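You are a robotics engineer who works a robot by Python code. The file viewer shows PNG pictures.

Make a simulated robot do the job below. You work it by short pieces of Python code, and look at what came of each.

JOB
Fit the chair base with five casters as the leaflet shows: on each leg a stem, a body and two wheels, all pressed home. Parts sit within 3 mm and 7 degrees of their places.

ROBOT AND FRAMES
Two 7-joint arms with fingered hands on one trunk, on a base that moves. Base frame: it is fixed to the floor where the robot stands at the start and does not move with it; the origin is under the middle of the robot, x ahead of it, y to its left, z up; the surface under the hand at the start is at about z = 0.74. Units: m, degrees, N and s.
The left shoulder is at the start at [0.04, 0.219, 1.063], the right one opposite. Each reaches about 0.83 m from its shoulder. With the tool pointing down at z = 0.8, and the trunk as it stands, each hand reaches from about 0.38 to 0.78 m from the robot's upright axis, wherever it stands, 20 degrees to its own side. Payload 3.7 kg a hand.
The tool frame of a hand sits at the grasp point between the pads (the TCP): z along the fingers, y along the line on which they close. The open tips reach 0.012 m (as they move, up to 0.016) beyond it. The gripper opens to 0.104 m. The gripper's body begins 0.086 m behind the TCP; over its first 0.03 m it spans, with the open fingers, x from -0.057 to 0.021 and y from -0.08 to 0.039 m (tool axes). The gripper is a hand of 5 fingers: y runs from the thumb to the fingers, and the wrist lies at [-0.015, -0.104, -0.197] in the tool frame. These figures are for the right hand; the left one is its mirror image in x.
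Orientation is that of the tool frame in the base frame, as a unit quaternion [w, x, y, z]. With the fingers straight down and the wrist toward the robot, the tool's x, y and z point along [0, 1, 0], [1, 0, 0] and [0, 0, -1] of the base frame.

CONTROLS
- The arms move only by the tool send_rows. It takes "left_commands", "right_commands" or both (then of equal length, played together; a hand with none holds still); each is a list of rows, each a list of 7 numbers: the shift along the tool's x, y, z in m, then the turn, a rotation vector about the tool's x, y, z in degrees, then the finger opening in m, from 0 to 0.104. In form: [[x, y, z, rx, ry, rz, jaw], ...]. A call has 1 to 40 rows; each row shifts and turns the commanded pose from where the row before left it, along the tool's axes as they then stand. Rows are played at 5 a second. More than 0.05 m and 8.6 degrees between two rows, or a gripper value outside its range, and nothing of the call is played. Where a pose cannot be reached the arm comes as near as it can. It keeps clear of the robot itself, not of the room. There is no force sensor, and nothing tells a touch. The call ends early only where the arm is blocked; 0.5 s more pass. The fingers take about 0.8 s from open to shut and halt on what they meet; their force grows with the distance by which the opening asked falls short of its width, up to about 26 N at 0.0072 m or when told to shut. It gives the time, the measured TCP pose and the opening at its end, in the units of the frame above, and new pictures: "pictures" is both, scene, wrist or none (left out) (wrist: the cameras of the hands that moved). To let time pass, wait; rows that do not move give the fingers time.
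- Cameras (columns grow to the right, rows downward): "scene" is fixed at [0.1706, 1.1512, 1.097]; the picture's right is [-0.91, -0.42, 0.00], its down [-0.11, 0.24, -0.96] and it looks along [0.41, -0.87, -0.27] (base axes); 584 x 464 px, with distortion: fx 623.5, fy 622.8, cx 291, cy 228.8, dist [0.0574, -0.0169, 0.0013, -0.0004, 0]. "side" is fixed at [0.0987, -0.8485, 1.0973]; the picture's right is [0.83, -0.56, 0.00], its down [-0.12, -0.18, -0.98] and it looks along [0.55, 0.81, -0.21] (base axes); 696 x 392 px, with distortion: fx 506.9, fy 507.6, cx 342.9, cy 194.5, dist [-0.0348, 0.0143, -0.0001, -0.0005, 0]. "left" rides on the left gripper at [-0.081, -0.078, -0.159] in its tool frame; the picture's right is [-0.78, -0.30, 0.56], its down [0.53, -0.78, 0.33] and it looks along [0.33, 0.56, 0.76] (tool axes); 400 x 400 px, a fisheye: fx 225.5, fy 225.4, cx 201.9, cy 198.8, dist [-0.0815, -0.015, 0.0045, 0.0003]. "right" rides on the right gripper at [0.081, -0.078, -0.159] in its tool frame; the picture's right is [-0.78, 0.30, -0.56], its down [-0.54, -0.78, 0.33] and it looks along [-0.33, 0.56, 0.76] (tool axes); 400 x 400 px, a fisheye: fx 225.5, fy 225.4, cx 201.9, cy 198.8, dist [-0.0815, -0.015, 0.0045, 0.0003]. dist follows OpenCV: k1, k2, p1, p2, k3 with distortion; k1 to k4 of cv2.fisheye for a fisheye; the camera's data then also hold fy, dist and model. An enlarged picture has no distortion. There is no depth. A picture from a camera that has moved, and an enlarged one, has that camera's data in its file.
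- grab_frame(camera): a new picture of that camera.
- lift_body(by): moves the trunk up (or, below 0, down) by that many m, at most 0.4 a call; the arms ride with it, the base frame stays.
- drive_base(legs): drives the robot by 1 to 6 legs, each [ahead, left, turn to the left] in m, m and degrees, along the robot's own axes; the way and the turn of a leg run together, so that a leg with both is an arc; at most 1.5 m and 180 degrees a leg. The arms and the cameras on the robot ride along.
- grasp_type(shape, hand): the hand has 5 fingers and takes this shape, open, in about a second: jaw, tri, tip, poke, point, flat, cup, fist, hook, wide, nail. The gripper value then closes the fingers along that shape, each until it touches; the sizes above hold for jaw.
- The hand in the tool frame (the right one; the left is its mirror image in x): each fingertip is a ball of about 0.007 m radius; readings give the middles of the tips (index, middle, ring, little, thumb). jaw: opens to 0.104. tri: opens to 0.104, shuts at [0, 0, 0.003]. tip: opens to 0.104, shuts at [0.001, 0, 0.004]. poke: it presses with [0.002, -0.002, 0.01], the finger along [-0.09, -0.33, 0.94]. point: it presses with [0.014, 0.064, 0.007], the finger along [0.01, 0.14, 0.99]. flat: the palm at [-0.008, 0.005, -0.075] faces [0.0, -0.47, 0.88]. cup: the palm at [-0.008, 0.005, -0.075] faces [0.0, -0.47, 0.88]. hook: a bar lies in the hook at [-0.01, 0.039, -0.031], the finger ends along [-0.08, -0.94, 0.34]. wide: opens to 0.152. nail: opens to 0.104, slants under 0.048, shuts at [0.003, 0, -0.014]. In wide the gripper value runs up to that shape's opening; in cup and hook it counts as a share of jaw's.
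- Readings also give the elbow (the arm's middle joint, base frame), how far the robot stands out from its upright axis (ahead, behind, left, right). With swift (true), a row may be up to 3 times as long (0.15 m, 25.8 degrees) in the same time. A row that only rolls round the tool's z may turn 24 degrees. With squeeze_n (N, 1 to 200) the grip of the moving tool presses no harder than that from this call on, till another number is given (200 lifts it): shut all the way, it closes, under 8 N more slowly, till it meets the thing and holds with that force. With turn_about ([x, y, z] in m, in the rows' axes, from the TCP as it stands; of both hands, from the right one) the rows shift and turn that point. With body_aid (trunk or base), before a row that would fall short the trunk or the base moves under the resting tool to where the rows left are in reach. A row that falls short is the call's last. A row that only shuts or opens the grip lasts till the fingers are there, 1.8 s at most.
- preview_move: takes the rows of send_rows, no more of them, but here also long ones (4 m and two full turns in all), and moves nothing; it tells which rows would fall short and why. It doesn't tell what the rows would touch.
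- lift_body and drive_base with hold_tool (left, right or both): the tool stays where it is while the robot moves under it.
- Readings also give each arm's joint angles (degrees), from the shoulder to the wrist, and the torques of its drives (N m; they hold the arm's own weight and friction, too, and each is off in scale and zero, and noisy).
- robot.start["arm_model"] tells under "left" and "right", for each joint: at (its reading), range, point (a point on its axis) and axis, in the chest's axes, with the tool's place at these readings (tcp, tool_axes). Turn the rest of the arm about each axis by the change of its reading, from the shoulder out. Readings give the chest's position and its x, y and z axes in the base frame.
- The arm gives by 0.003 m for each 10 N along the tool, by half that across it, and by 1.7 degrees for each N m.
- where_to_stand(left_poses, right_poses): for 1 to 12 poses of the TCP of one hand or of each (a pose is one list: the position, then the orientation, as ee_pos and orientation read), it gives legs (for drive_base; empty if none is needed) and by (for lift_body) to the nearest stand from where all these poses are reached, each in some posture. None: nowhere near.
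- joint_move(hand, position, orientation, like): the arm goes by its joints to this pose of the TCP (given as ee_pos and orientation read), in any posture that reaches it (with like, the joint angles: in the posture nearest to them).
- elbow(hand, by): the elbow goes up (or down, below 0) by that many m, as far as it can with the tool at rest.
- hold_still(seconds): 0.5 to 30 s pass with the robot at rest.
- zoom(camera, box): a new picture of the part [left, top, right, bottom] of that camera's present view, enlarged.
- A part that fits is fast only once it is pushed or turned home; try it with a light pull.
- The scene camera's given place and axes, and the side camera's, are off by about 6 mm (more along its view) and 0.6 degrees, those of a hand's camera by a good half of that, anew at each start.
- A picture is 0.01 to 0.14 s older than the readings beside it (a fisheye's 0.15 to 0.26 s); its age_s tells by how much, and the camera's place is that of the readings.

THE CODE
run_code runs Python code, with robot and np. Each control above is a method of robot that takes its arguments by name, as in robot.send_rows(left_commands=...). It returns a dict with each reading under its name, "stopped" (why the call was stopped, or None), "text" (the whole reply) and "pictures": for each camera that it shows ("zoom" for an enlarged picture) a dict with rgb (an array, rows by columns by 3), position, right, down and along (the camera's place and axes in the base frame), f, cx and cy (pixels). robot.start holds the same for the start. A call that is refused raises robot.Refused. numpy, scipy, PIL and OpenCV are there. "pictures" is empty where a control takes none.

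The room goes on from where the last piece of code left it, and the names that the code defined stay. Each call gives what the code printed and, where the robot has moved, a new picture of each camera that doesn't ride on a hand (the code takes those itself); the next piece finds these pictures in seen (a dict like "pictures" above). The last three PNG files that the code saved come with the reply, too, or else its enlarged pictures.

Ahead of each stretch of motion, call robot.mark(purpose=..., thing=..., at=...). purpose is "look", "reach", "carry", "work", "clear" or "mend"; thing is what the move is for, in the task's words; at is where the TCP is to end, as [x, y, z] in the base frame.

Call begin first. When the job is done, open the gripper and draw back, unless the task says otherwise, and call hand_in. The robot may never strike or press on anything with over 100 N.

Request:
begin()

```text
The code runs in /workdir/runs/start0.
time_s: 0.0
left_ee_pos: [0.3767, 0.4027, 1.064]
left_orientation: [0.0, 0.706, 0.708, -0.002]
left_finger_gap: 0.1037
left_shape: jaw
left_fingertips: [[-0.006, 0.0575, 0.0031], [0.0117, 0.0587, 0.0043], [0.0282, 0.0603, -0.0003], [0.0434, 0.057, -0.0191], [0.0001, -0.0593, 0.0026]]
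left_joint angles: [16.7, 98.8, 18.5, 114.6, 96.6, -84.8, 27.2]
left_joint torques: [5.73, 12.26, 7.05, -1.69, -0.37, 0.49, -0.08]
left_elbow: [0.0431, 0.5286, 1.1228]
right_ee_pos: [0.4262, -0.0035, 1.0181]
right_orientation: [-0.001, 0.707, 0.707, -0.001]
right_finger_gap: 0.1036
right_shape: jaw
right_fingertips: [[0.0064, 0.0577, 0.0026], [-0.0111, 0.0583, 0.0043], [-0.0287, 0.0592, -0.001], [-0.0438, 0.0568, -0.0191], [0.0004, -0.0593, 0.002]]
right_joint angles: [102.4, 18.4, -72.7, 111.5, -109.1, 106.2, -93.2]
right_joint torques: [14.25, -0.25, 7.18, -3.34, -1.2, -0.18, 0.09]
right_elbow: [0.3391, -0.2989, 1.1332]
trunk travel left (down, up): [-0.3, 0.171]
robot x, y, heading: [-0.0009, -0.004, -0.2]
stands out: [0.502, 0.399, 0.603, 0.363]
chest position: [0.0001, 0.0022, 1.0615]
chest axes: [[1.0, 0.0, -0.0009], [0.0, 1.0, -0.0018], [0.0009, 0.0018, 1.0]]
at 0 s; pictures: scene, side
```

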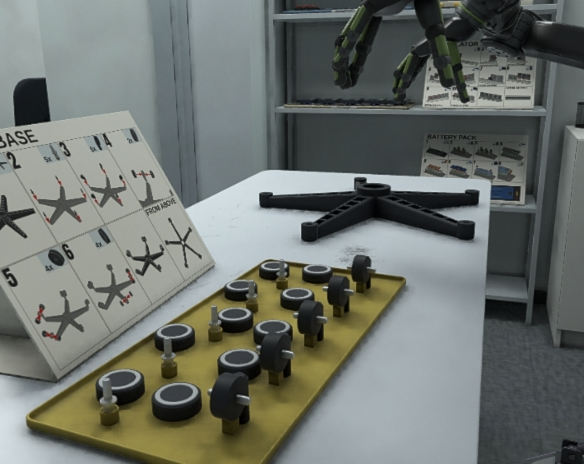

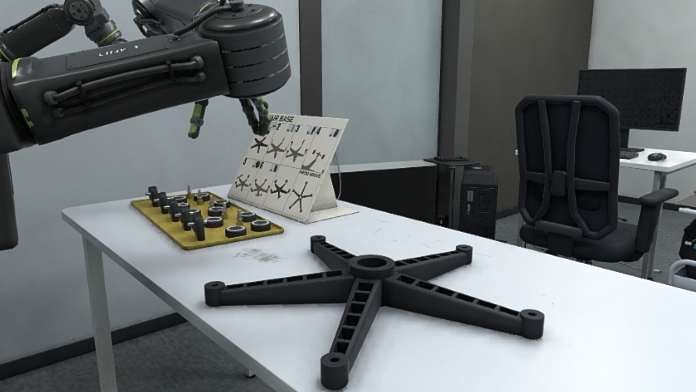

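```python
from PIL import Image
import cv2, json
print(robot.start.keys())
print(robot.start['arm_model'])
def sv(p,name,scale=1):
    im=Image.fromarray(p['rgb'] if isinstance(p,dict) else p)
    if scale!=1: im=im.resize((int(im.width*scale),int(im.height*scale)),Image.LANCZOS)
    im.save(name)
z=robot.zoom(camera='side',box=[220,105,360,230]); print({k:v for k,v in z['pictures']['zoom'].items() if k!='rgb'}, z['pictures']['zoom']['rgb'].shape); sv(z['pictures']['zoom'],'a.png')
z=robot.zoom(camera='scene',box=[0,105,220,385]); sv(z['pictures']['zoom'],'b.png')
l=robot.grab_frame(camera='left'); r=robot.grab_frame(camera='right')
sv(np.hstack([l['pictures']['left']['rgb'],r['pictures']['right']['rgb']]),'c.png',2)
```

```text
dict_keys(['stopped', 'text', 'time_s', 'left_ee_pos', 'left_orientation', 'left_finger_gap', 'left_shape', 'left_fingertips', 'left_joint angles', 'left_joint torques', 'left_elbow', 'right_ee_pos', 'right_orientation', 'right_finger_gap', 'right_shape', 'right_fingertips', 'right_joint angles', 'right_joint torques', 'right_elbow', 'trunk travel left (down, up)', 'robot x, y, heading', 'stands out', 'chest position', 'chest axes', 'pictures', 'arm_model'])
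{'left': {'at': [16.74, 98.76, 18.46, 114.64, 96.61, -84.78, 27.25], 'range': [[-66.0, 170.0], [-23.0, 147.0], [-147.0, 147.0], [2.0, 144.0], [-164.0, 164.0], [-115.0, 115.0], [-172.0, 172.0]], 'point': [[0.0391, 0.1487, 0.0009], [0.0391, 0.2172, 0.001], [0.0349, 0.3113, 0.0151], [0.0415, 0.5297, 0.0593], [0.1189, 0.5044, 0.1098], [0.2705, 0.4135, 0.2014], [0.3037, 0.4136, 0.1575]], 'axis': [[0.0, -1.0, -0.0018], [0.9574, -0.0005, 0.2888], [0.044, -0.9881, -0.1475], [0.5739, 0.1459, -0.8058], [-0.7616, 0.4567, -0.4598], [-0.3651, -0.8885, -0.2779], [-0.6025, -0.0021, 0.7981]], 'slides': [False, False, False, False, False, False, False], 'tcp': [0.3751, 0.399, 0.0042], 'tool_axes': [[-0.0004, 1.0, 0.0023], [1.0, 0.0004, 0.0008], [0.0008, 0.0023, -1.0]]}, 'right': {'at': [102.36, 18.44, -72.67, 111.53, -109.07, 106.2, -93.19], 'range': [[-66.0, 170.0], [-23.0, 147.0], [-147.0, 147.0], [2.0, 144.0], [-164.0, 164.0], [-115.0, 115.0], [-172.0, 172.0]], 'point': [[0.0391, -0.1525, 0.0003], [0.0391, -0.221, 0.0002], [0.1273, -0.2512, 0.0196], [0.3376, -0.3034, 0.0719], [0.3448, -0.2129, 0.1024], [0.3199, -0.0221, 0.1538], [0.3529, -0.022, 0.1098]], 'axis': [[0.0, -1.0, -0.0018], [0.2149, 0.0018, -0.9766], [0.9265, -0.3166, 0.2033], [-0.2971, -0.2842, 0.9116], [-0.1253, 0.958, 0.2578], [-0.7976, 0.0573, -0.6005], [0.6016, 0.0024, -0.7988]], 'slides': [False, False, False, False, False, False, False], 'tcp': [0.4242, -0.0065, -0.0435], 'tool_axes': [[-0.0002, 1.0, 0.0029], [1.0, 0.0002, -0.0003], [-0.0003, 0.0029, -1.0]]}}
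{'position': array([ 0.0987, -0.8485,  1.0973]), 'right': array([ 0.8298, -0.5581,  0.    ]), 'down': array([-0.12  , -0.1784, -0.9766]), 'along': array([ 0.5451,  0.8104, -0.215 ]), 'f': 1578.3, 'cx': 513.0, 'cy': 278.9, 'age_s': 0.083} (390, 696, 3)
at 0 s; pictures: a.png, b.png, c.png
```

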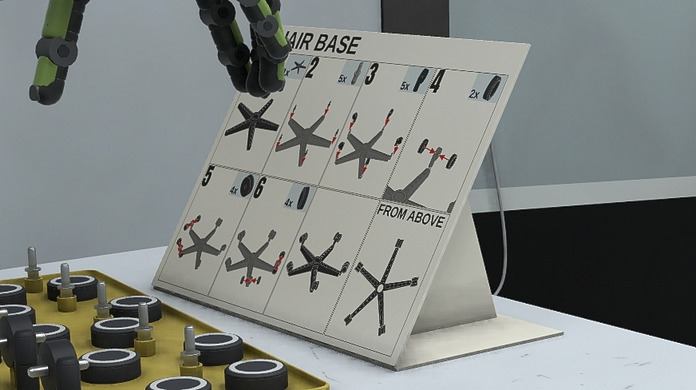

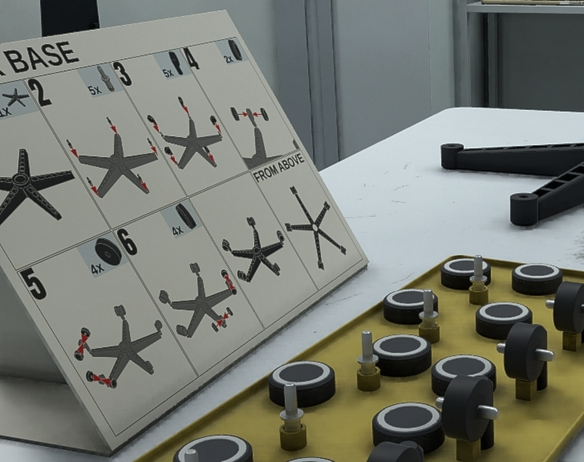

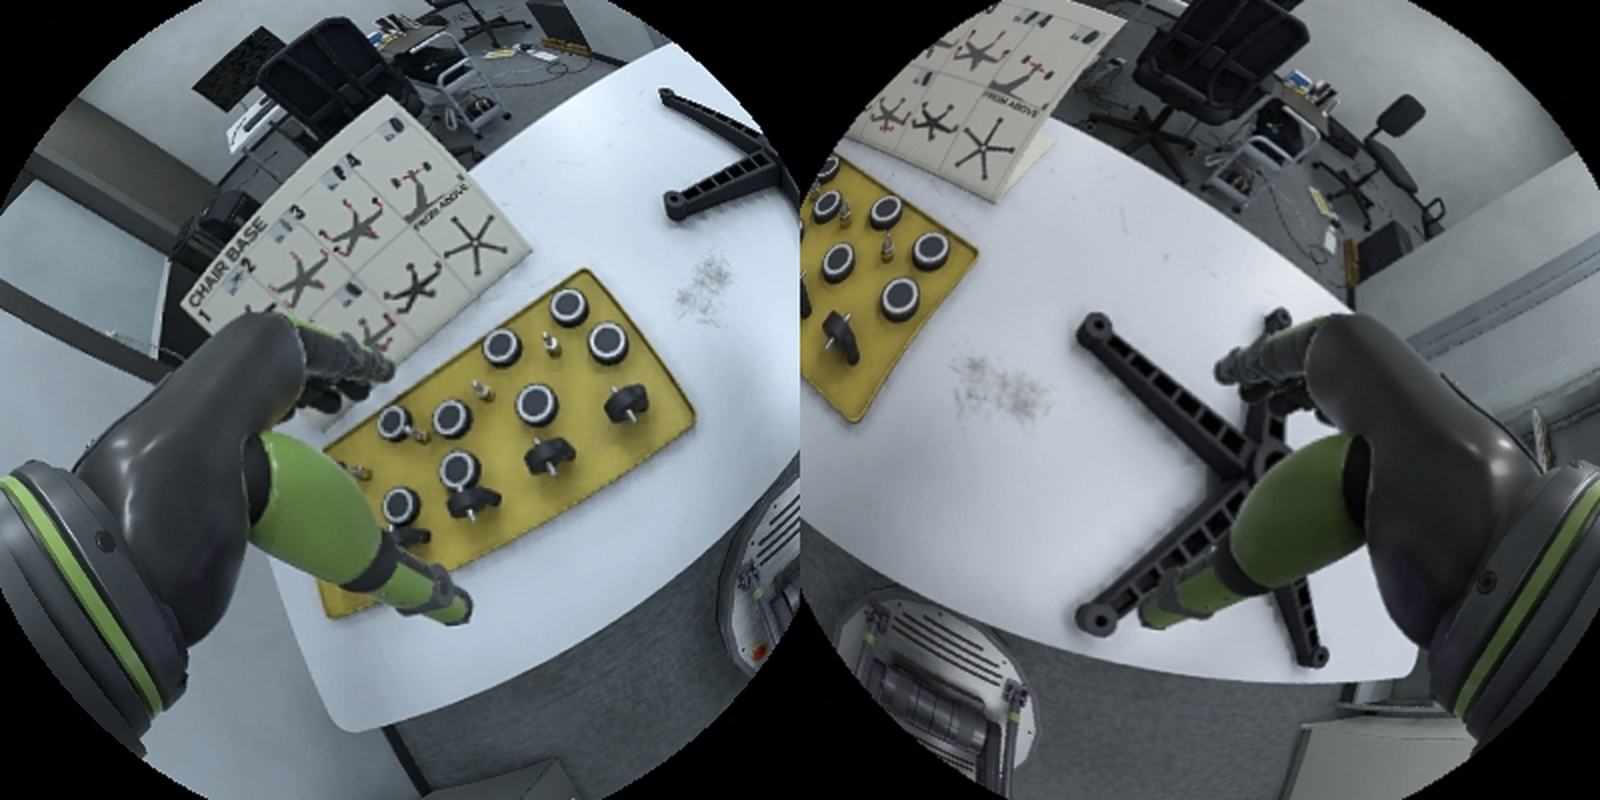

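```python
def zm(cam,box,name=None,scale=1):
    z=robot.zoom(camera=cam,box=list(map(int,box)))['pictures']['zoom']
    if name: sv(z,name,scale)
    return z
a=zm('left',[170,50,240,120]);b=zm('left',[135,80,205,150]);c=zm('left',[110,100,180,170]); d=zm('left',[200,85,270,155]); e=zm('left',[180,110,250,180]);f=zm('left',[150,130,220,200])
print(a['rgb'].shape,{k:v for k,v in a.items() if k!='rgb'})
sv(np.vstack([np.hstack([x['rgb'] for x in (c,b,a)]),np.hstack([x['rgb'] for x in (f,e,d)])]),'a.png',1.4)
a=zm('scene',[0,140,100,250]);b=zm('scene',[80,125,180,230]);c=zm('scene',[10,250,130,350]);d=zm('scene',[115,195,215,295])
sv(np.vstack([np.hstack([x['rgb'] for x in (a,b)]),np.hstack([x['rgb'] for x in (c,d)])]),'b.png',1.4)
```

```text
(400, 400, 3) {'position': array([0.298 , 0.3226, 1.2235]), 'right': array([-0.2969, -0.777 , -0.555 ]), 'down': array([-0.7769,  0.5346, -0.3325]), 'along': array([ 0.5551,  0.3326, -0.7624]), 'f': 852.4, 'cx': 184.5, 'cy': 714.3, 'age_s': 0.212}
at 0 s; pictures: a.png, b.png
```

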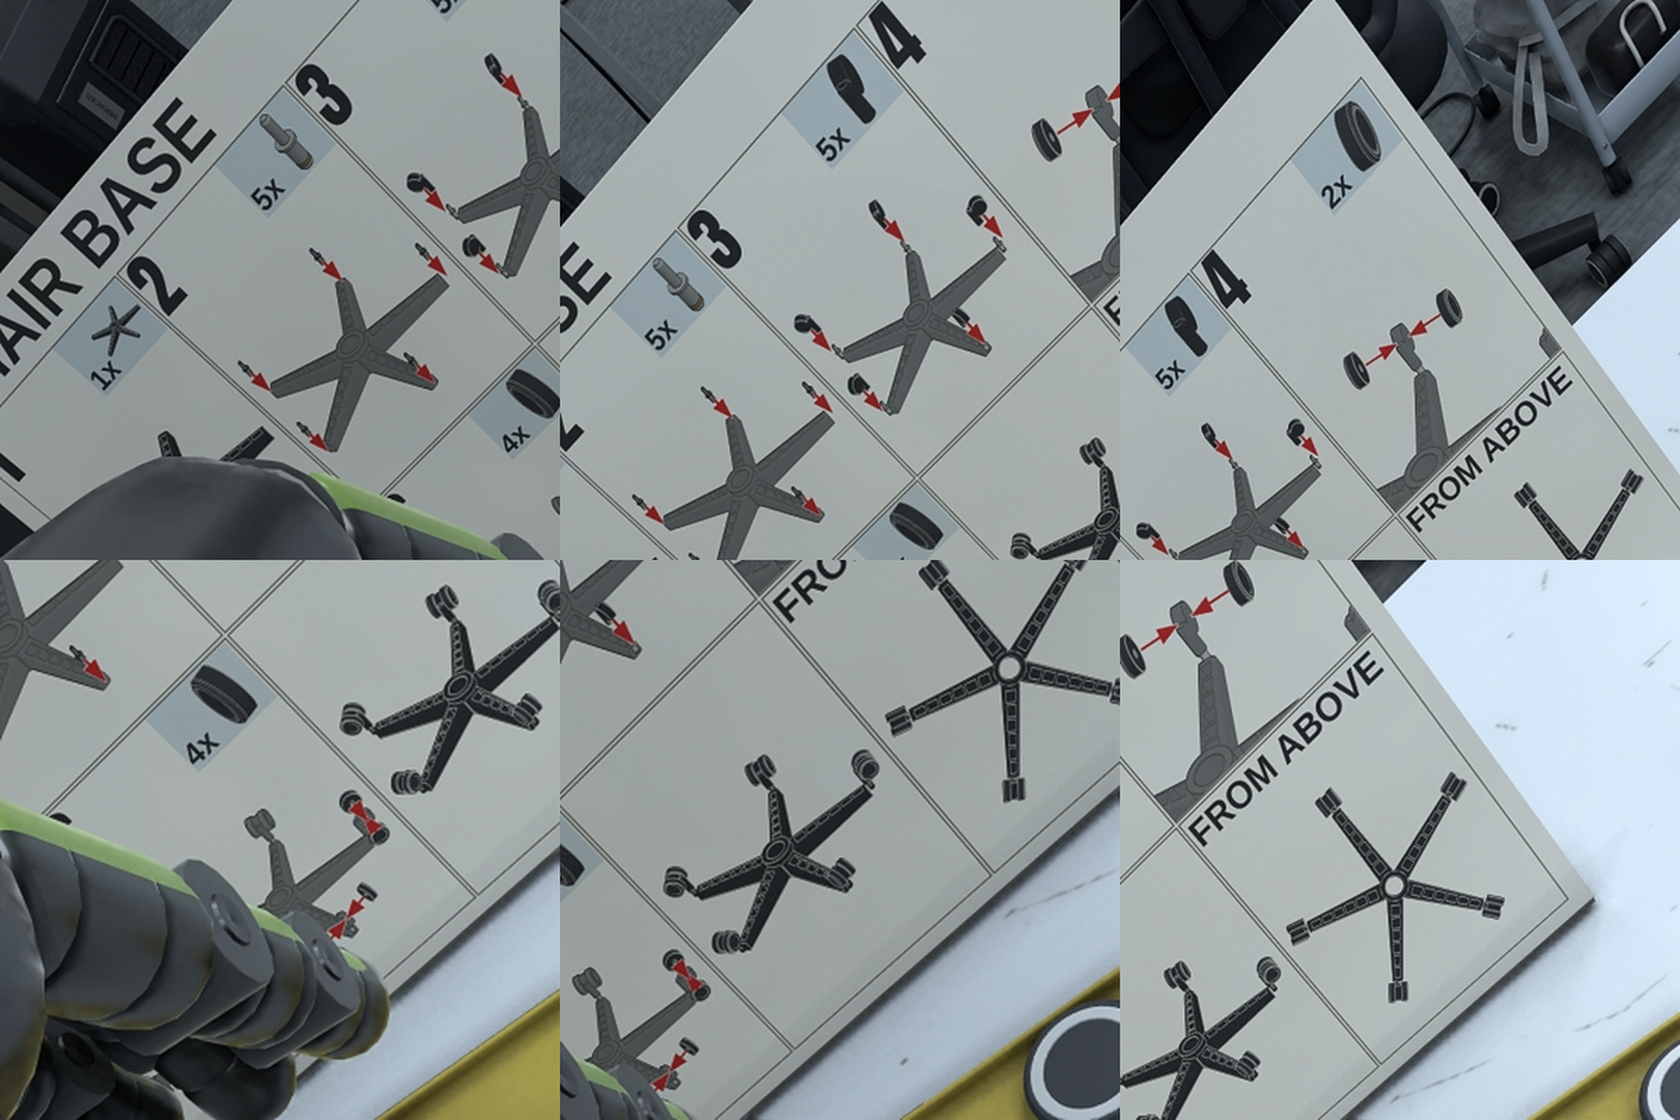

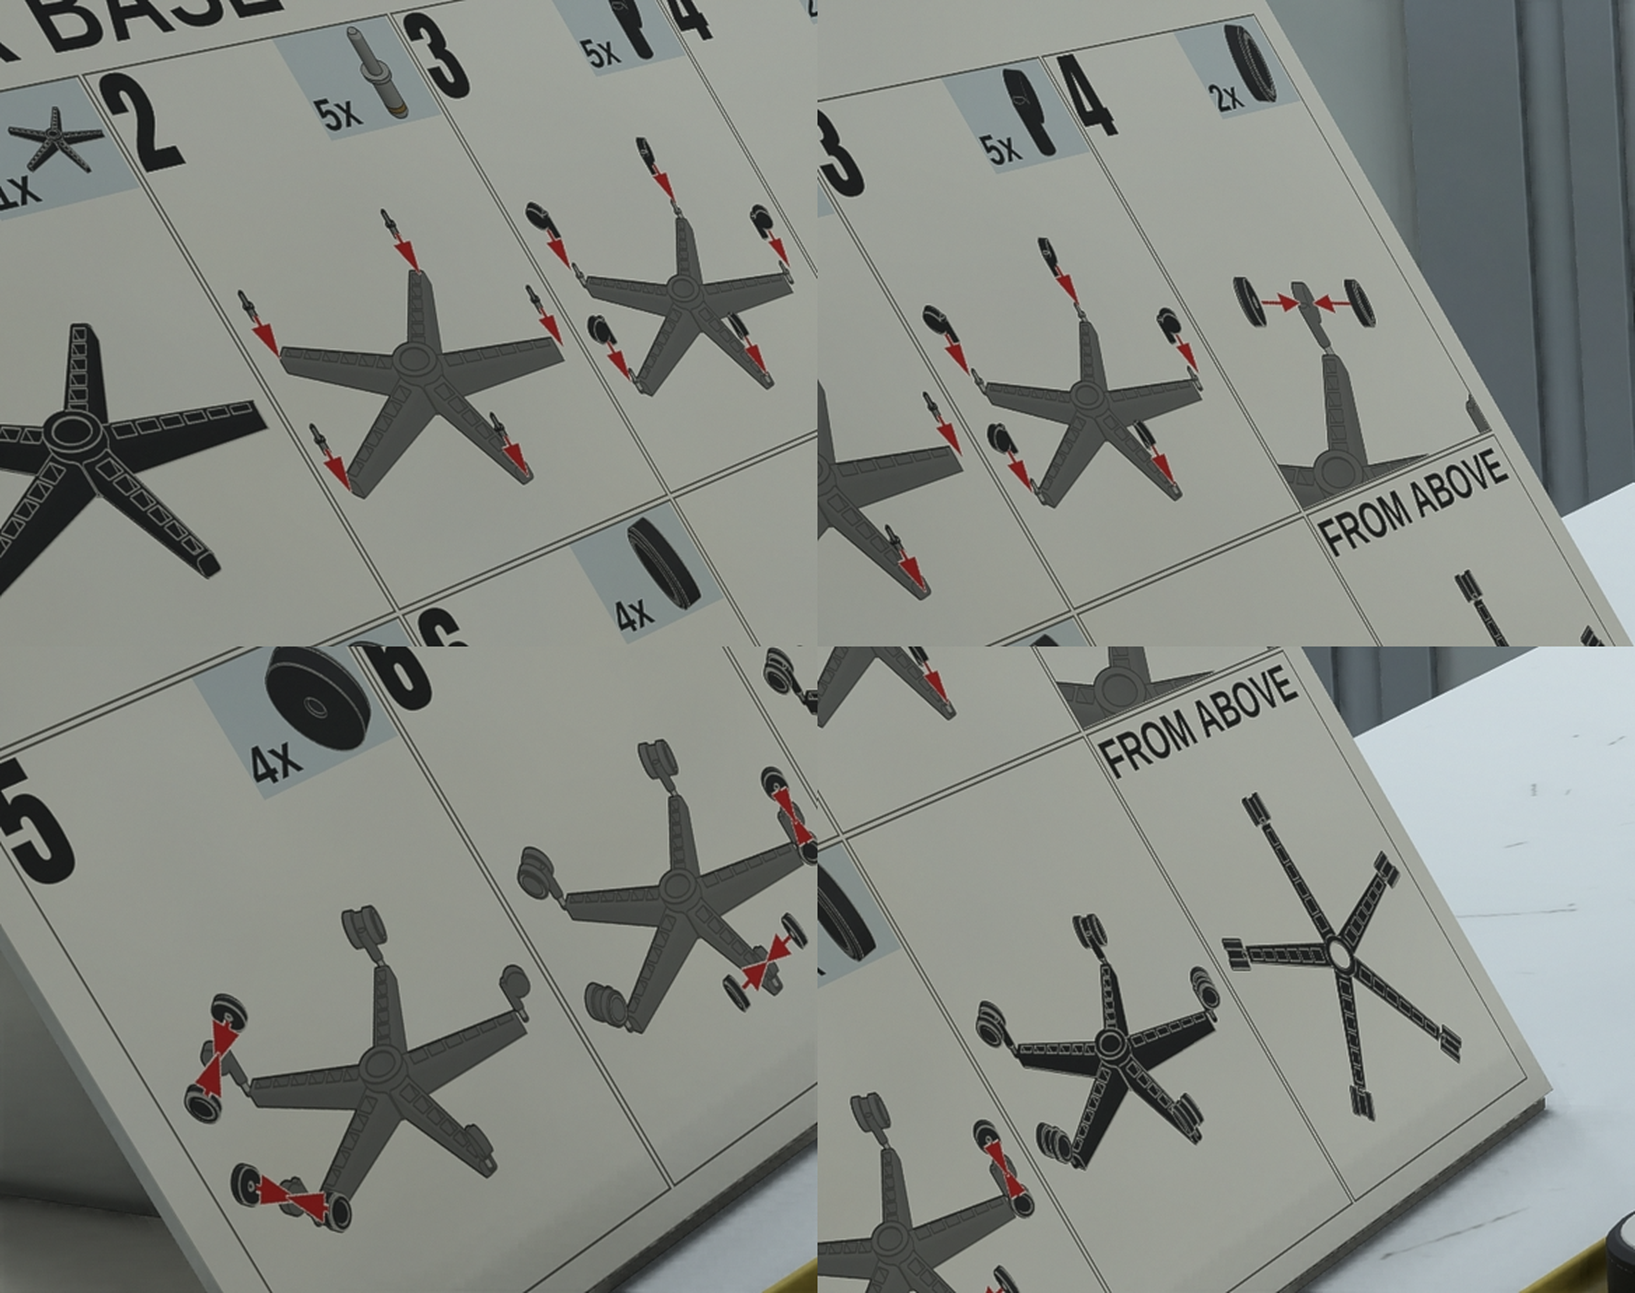

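```python
def grid(ims,n,name,scale=1):
    ims=[x['rgb'] if isinstance(x,dict) else x for x in ims]
    H=max(x.shape[0] for x in ims); W=max(x.shape[1] for x in ims)
    ims=[np.pad(x,((0,H-x.shape[0]),(0,W-x.shape[1]),(0,0))) for x in ims]
    while len(ims)%n: ims.append(np.zeros_like(ims[0]))
    sv(np.vstack([np.hstack(ims[i:i+n]) for i in range(0,len(ims),n)]),name,scale)
grid([zm('scene',b) for b in ([80,360,180,440],[175,360,275,440],[235,320,335,400],[290,240,390,320])],2,'a.png',1.4)
grid([zm('side',b) for b in ([125,175,240,240],[165,190,280,255],[190,260,300,322],[290,330,400,392])],2,'b.png',1.2)
grid([zm('left',b) for b in ([280,165,340,225],[245,190,305,250],[255,140,315,200],[210,170,270,230],[210,215,270,275],[315,70,375,130])],3,'c.png',1.4)
```

```text
at 0 s; pictures: a.png, b.png, c.png
```

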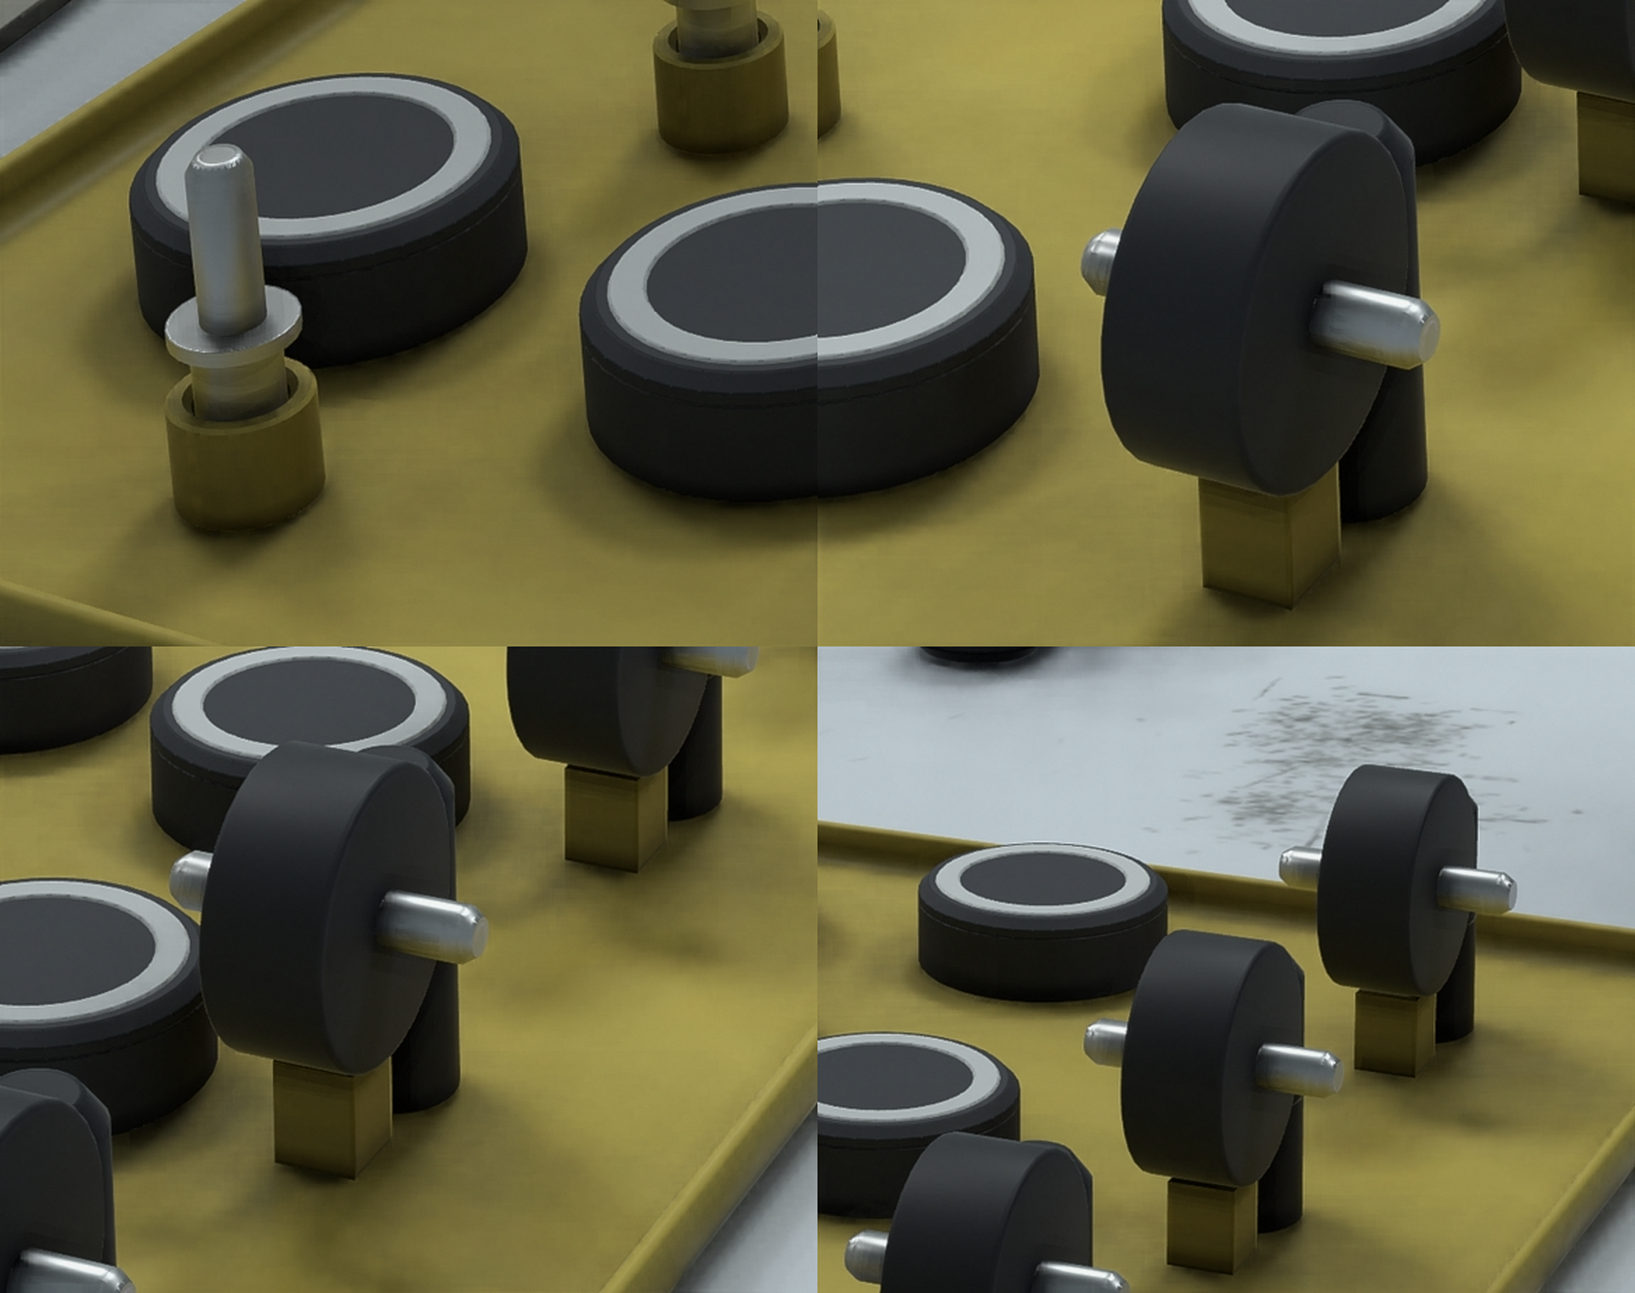

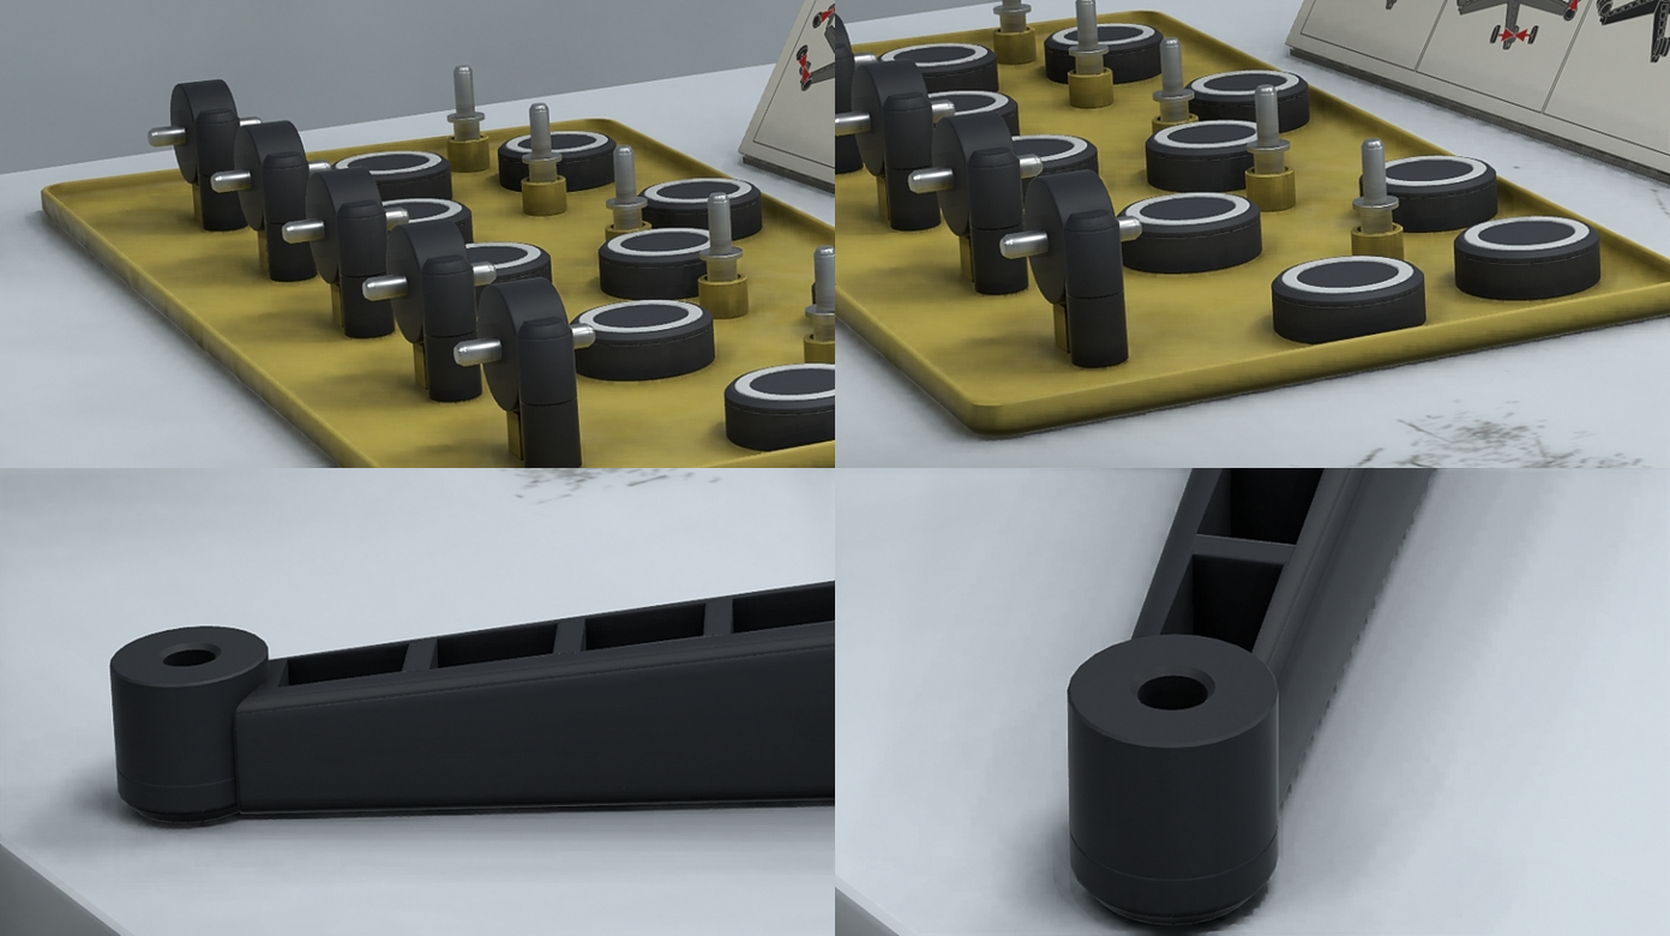

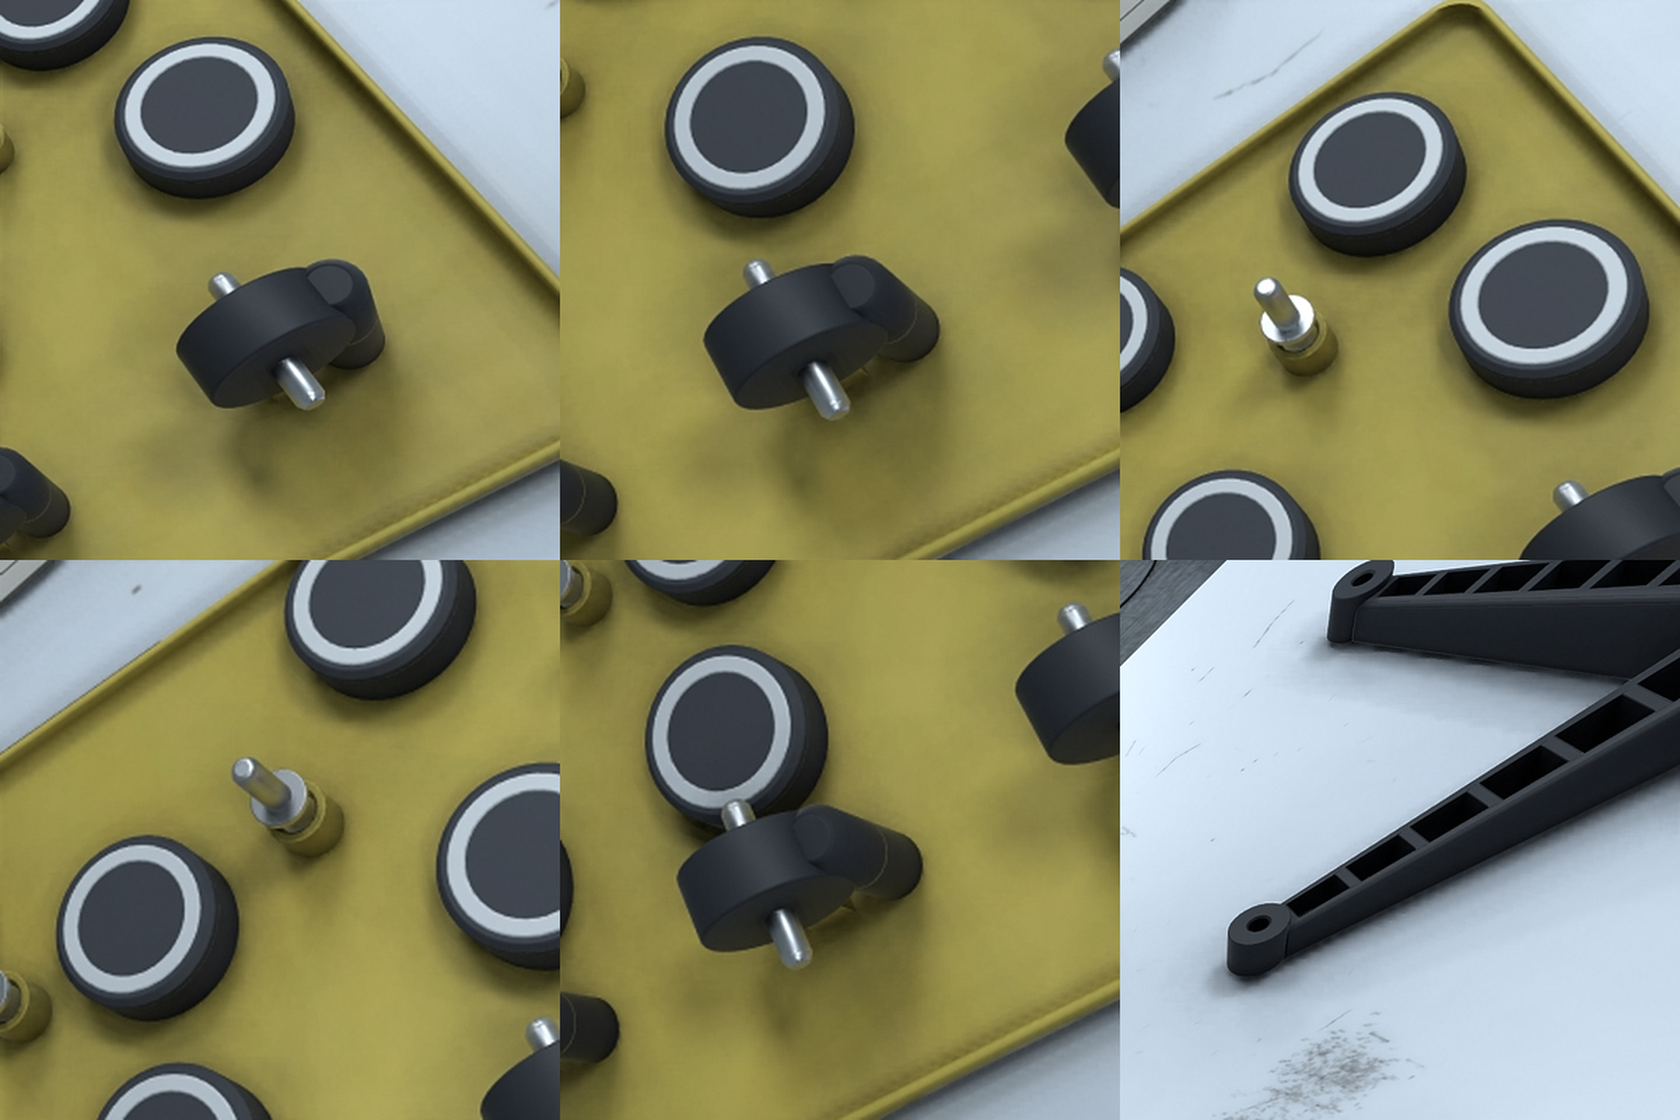

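```python
import time
from scipy.spatial.transform import Rotation as Rot
from scipy.optimize import least_squares
np.set_printoptions(precision=4,suppress=True,linewidth=160)
raw={c:robot.grab_frame(camera=c) for c in ('scene','side','left','right')}
for c in raw: print(c,{k:v for k,v in raw[c]['pictures'][c].items() if k!='rgb'})
print(raw['left'].keys()); print(raw['left']['text'])
z=robot.zoom(camera='left',box=[100,100,200,200]); print(z.keys(), z['text'])
```

```text
scene {'position': array([0.1706, 1.1512, 1.097 ]), 'right': array([-0.9066, -0.422 ,  0.    ]), 'down': array([-0.1128,  0.2424, -0.9636]), 'along': array([ 0.4066, -0.8736, -0.2674]), 'f': 623.5, 'cx': 291.0, 'cy': 228.8, 'fy': 622.8, 'dist': array([ 0.0574, -0.0169,  0.0013, -0.0004,  0.    ]), 'model': 'radial', 'age_s': 0.102}
side {'position': array([ 0.0987, -0.8485,  1.0973]), 'right': array([ 0.8298, -0.5581,  0.    ]), 'down': array([-0.12  , -0.1784, -0.9766]), 'along': array([ 0.5451,  0.8104, -0.215 ]), 'f': 506.9, 'cx': 342.9, 'cy': 194.5, 'fy': 507.6, 'dist': array([-0.0348,  0.0143, -0.0001, -0.0005,  0.    ]), 'model': 'radial', 'age_s': 0.083}
left {'position': array([0.298 , 0.3226, 1.2235]), 'right': array([-0.2969, -0.777 , -0.555 ]), 'down': array([-0.7769,  0.5346, -0.3325]), 'along': array([ 0.5551,  0.3326, -0.7624]), 'f': 225.5, 'cx': 201.9, 'cy': 198.8, 'fy': 225.4, 'dist': array([-0.0815, -0.015 ,  0.0045,  0.0003]), 'model': 'fisheye', 'age_s': 0.212}
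right {'position': array([0.3469, 0.079 , 1.1772]), 'right': array([ 0.2976, -0.7756,  0.5568]), 'down': array([-0.7774, -0.5354, -0.3303]), 'along': array([ 0.5542, -0.3346, -0.7622]), 'f': 225.5, 'cx': 201.9, 'cy': 198.8, 'fy': 225.4, 'dist': array([-0.0815, -0.015 ,  0.0045,  0.0003]), 'model': 'fisheye', 'age_s': 0.2}
dict_keys(['stopped', 'text', 'taken', 'pictures'])
taken
dict_keys(['stopped', 'text', '3.27 times; it has an f, cx and cy of its own', 'pictures']) 3.27 times; it has an f, cx and cy of its own
at 0 s; pictures: 034_zoom.png
```

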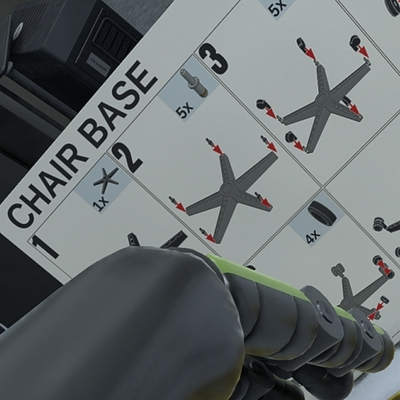

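```python
def camR(p): return np.array([p['right'],p['down'],p['along']]).T   # cam->base
def proj(p,P):
    P=np.atleast_2d(np.asarray(P,float)); X=(P-p['position'])@camR(p)
    m=p.get('model'); fy=p.get('fy',p['f'])
    if m=='fisheye':
        r=np.hypot(X[:,0],X[:,1]); th=np.arctan2(r,X[:,2]); k=p['dist']
        d=th*(1+k[0]*th**2+k[1]*th**4+k[2]*th**6+k[3]*th**8); x=X[:,0]/r*d; y=X[:,1]/r*d
    else:
        x=X[:,0]/X[:,2]; y=X[:,1]/X[:,2]
        if m=='radial':
            k1,k2,p1,p2,k3=p['dist']; r2=x*x+y*y; c=1+k1*r2+k2*r2**2+k3*r2**3
            x,y=x*c+2*p1*x*y+p2*(r2+2*x*x), y*c+p1*(r2+2*y*y)+2*p2*x*y
    return np.c_[p['f']*x+p['cx'],fy*y+p['cy']]
def rayc(p,uv):
    m=p.get('model'); fy=p.get('fy',p['f']); K=np.array([[p['f'],0,p['cx']],[0,fy,p['cy']],[0,0,1.]])
    a=np.array(uv,float).reshape(-1,1,2)
    if m=='fisheye': n=cv2.fisheye.undistortPoints(a,K,np.array(p['dist'])).reshape(-1,2)
    elif m=='radial': n=cv2.undistortPoints(a,K,np.array(p['dist'])).reshape(-1,2)
    else: n=(a.reshape(-1,2)-[p['cx'],p['cy']])/[p['f'],fy]
    d=np.c_[n,np.ones(len(n))]; return d/np.linalg.norm(d,axis=1)[:,None]
def ray(p,uv): return rayc(p,uv)@camR(p).T
def onz(p,uv,z):
    d=ray(p,uv); return (p['position']+d*((z-p['position'][2])/d[:,2])[:,None]).squeeze()
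def tri(obs):
    A=np.zeros((3,3));b=np.zeros(3)
    for p,uv in obs:
        d=ray(p,uv)[0]; M=np.eye(3)-np.outer(d,d); A+=M; b+=M@p['position']
    X=np.linalg.solve(A,b)
    return X,[float(np.linalg.norm(np.cross(ray(p,uv)[0],X-p['position']))) for p,uv in obs]
C={c:raw[c]['pictures'][c] for c in raw}
socks=[tri([(C['side'],(214,285)),(C['scene'],(466,222.5)),(C['right'],(149,310.5))]),
tri([(C['side'],(318,237)),(C['scene'],(308.5,224)),(C['right'],(149,162)),(C['left'],(337,99))]),
tri([(C['side'],(464,247)),(C['scene'],(265.5,193)),(C['right'],(240,157)),(C['left'],(333,46))]),
tri([(C['side'],(532,313)),(C['scene'],(360,178))]),
tri([(C['side'],(335,357)),(C['scene'],(472,191)),(C['right'],(259,328))])]
for s in socks: print(s)
S=np.array([s[0] for s in socks]); print(S.mean(0), np.linalg.norm(S-S.mean(0),axis=1))
for uv in [(284,150),(304,170),(251,173),(268,201),(226,208),(197,211),(229,234),(201,252)]: print('wheel',onz(C['left'],uv,0.764))
for uv in [(273,168),(237,191),(205,215),(175,234)]: print('stem',onz(C['left'],uv,0.795))
for uv in [(313,200),(274,227),(236,249),(204,268)]: print('body',onz(C['left'],uv,0.80))
for uv in [(293,133),(348,210),(163,309)]: print('tray',onz(C['left'],uv,0.75))
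for uv in [(265,128),(160,213)]: print('leaflet',onz(C['left'],uv,0.742))
for uv in [(177,366),(280,330),(345,275)]: print('edge',onz(C['left'],uv,0.74))
for uv in [(20,265),(140,325),(300,338)]: print('edge',onz(C['right'],uv,0.74))
```

```text
(array([ 0.3595, -0.0798,  0.7748]), [0.0026514678481997624, 0.003846080835464302, 0.002213478957310472])
(array([0.6418, 0.0519, 0.7742]), [0.002734548016740661, 0.0021420646173120846, 0.0010753979875503179, 0.0024175665294873037])
(array([ 0.853 , -0.1702,  0.7737]), [0.0023845794465027163, 0.0017575969759897711, 0.0029066408303065274, 0.0034861059745182606])
(array([ 0.7041, -0.441 ,  0.7751]), [0.00226789271162022, 0.0022694446221029965])
(array([ 0.3993, -0.3846,  0.7768]), [0.001264174980606033, 0.002804984485452679, 0.0019101948130137328])
[ 0.5915 -0.2048  0.7749] [0.2635 0.2615 0.2637 0.2617 0.2633]
wheel [0.6135 0.2721 0.764 ]
wheel [0.5368 0.2615 0.764 ]
wheel [0.6125 0.3748 0.764 ]
wheel [0.5227 0.3726 0.764 ]
wheel [0.5681 0.4716 0.764 ]
wheel [0.6087 0.5489 0.764 ]
wheel [0.5038 0.4905 0.764 ]
wheel [0.4995 0.5768 0.764 ]
stem [0.5689 0.3215 0.795 ]
stem [0.5718 0.4206 0.795 ]
stem [0.5652 0.5171 0.795 ]
stem [0.566  0.6158 0.795 ]
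body [0.4511 0.2861 0.8   ]
body [0.4485 0.3829 0.8   ]
body [0.4492 0.4756 0.8   ]
body [0.4452 0.5629 0.8   ]
tray [0.6511 0.2209 0.75  ]
tray [0.402  0.2234 0.75  ]
tray [0.4012 0.7637 0.75  ]
leaflet [0.7276 0.2729 0.742 ]
leaflet [0.6962 0.6868 0.742 ]
edge [0.2107 0.7935 0.74  ]
edge [0.2411 0.4718 0.74  ]
edge [0.2846 0.2951 0.74  ]
edge [0.2981 0.1871 0.74  ]
edge [ 0.3199 -0.0852  0.74  ]
edge [ 0.3931 -0.6893  0.74  ]
at 0 s; pictures: none, as the robot has not moved
```

```python
def ortho(p,z,xr,yr,res):
    xs=np.arange(xr[1],xr[0],-res); ys=np.arange(yr[1],yr[0],-res)
    X,Y=np.meshgrid(xs,ys,indexing='ij'); P=np.c_[X.ravel(),Y.ravel(),np.full(X.size,z)]
    uv=proj(p,P).astype(np.float32); ok=((P-p['position'])@p['along'])>0.05; uv[~ok]=-1
    im=cv2.remap(p['rgb'],uv[:,0].reshape(X.shape),uv[:,1].reshape(X.shape),cv2.INTER_CUBIC)
    return im
def gridlines(im,xr,yr,res,step=0.1):
    im=im.copy()
    for x in np.arange(np.ceil(xr[0]/step)*step,xr[1],step):
        r=int(round((xr[1]-x)/res)); cv2.line(im,(0,r),(im.shape[1],r),(255,0,0),1); cv2.putText(im,'%.2f'%x,(2,r-2),0,0.4,(255,255,0),1)
    for y in np.arange(np.ceil(yr[0]/step)*step,yr[1],step):
        c=int(round((yr[1]-y)/res)); cv2.line(im,(c,0),(c,im.shape[0]),(255,0,0),1); cv2.putText(im,'%.1f'%y,(c+2,12),0,0.4,(255,255,0),1)
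    return im
xr,yr=(0.0,1.3),(-1.0,1.1)
grid([gridlines(ortho(C[c],0.74,xr,yr,0.0025),xr,yr,0.0025,0.2) for c in ('left','right','scene','side')],2,'a.png')
grid([zm('left',[300,230,400,350]),zm('right',[0,280,130,400]),zm('right',[130,280,330,400]),zm('right',[220,20,380,180])],2,'b.png',1.8)
```

```text
at 0 s; pictures: a.png, b.png
```

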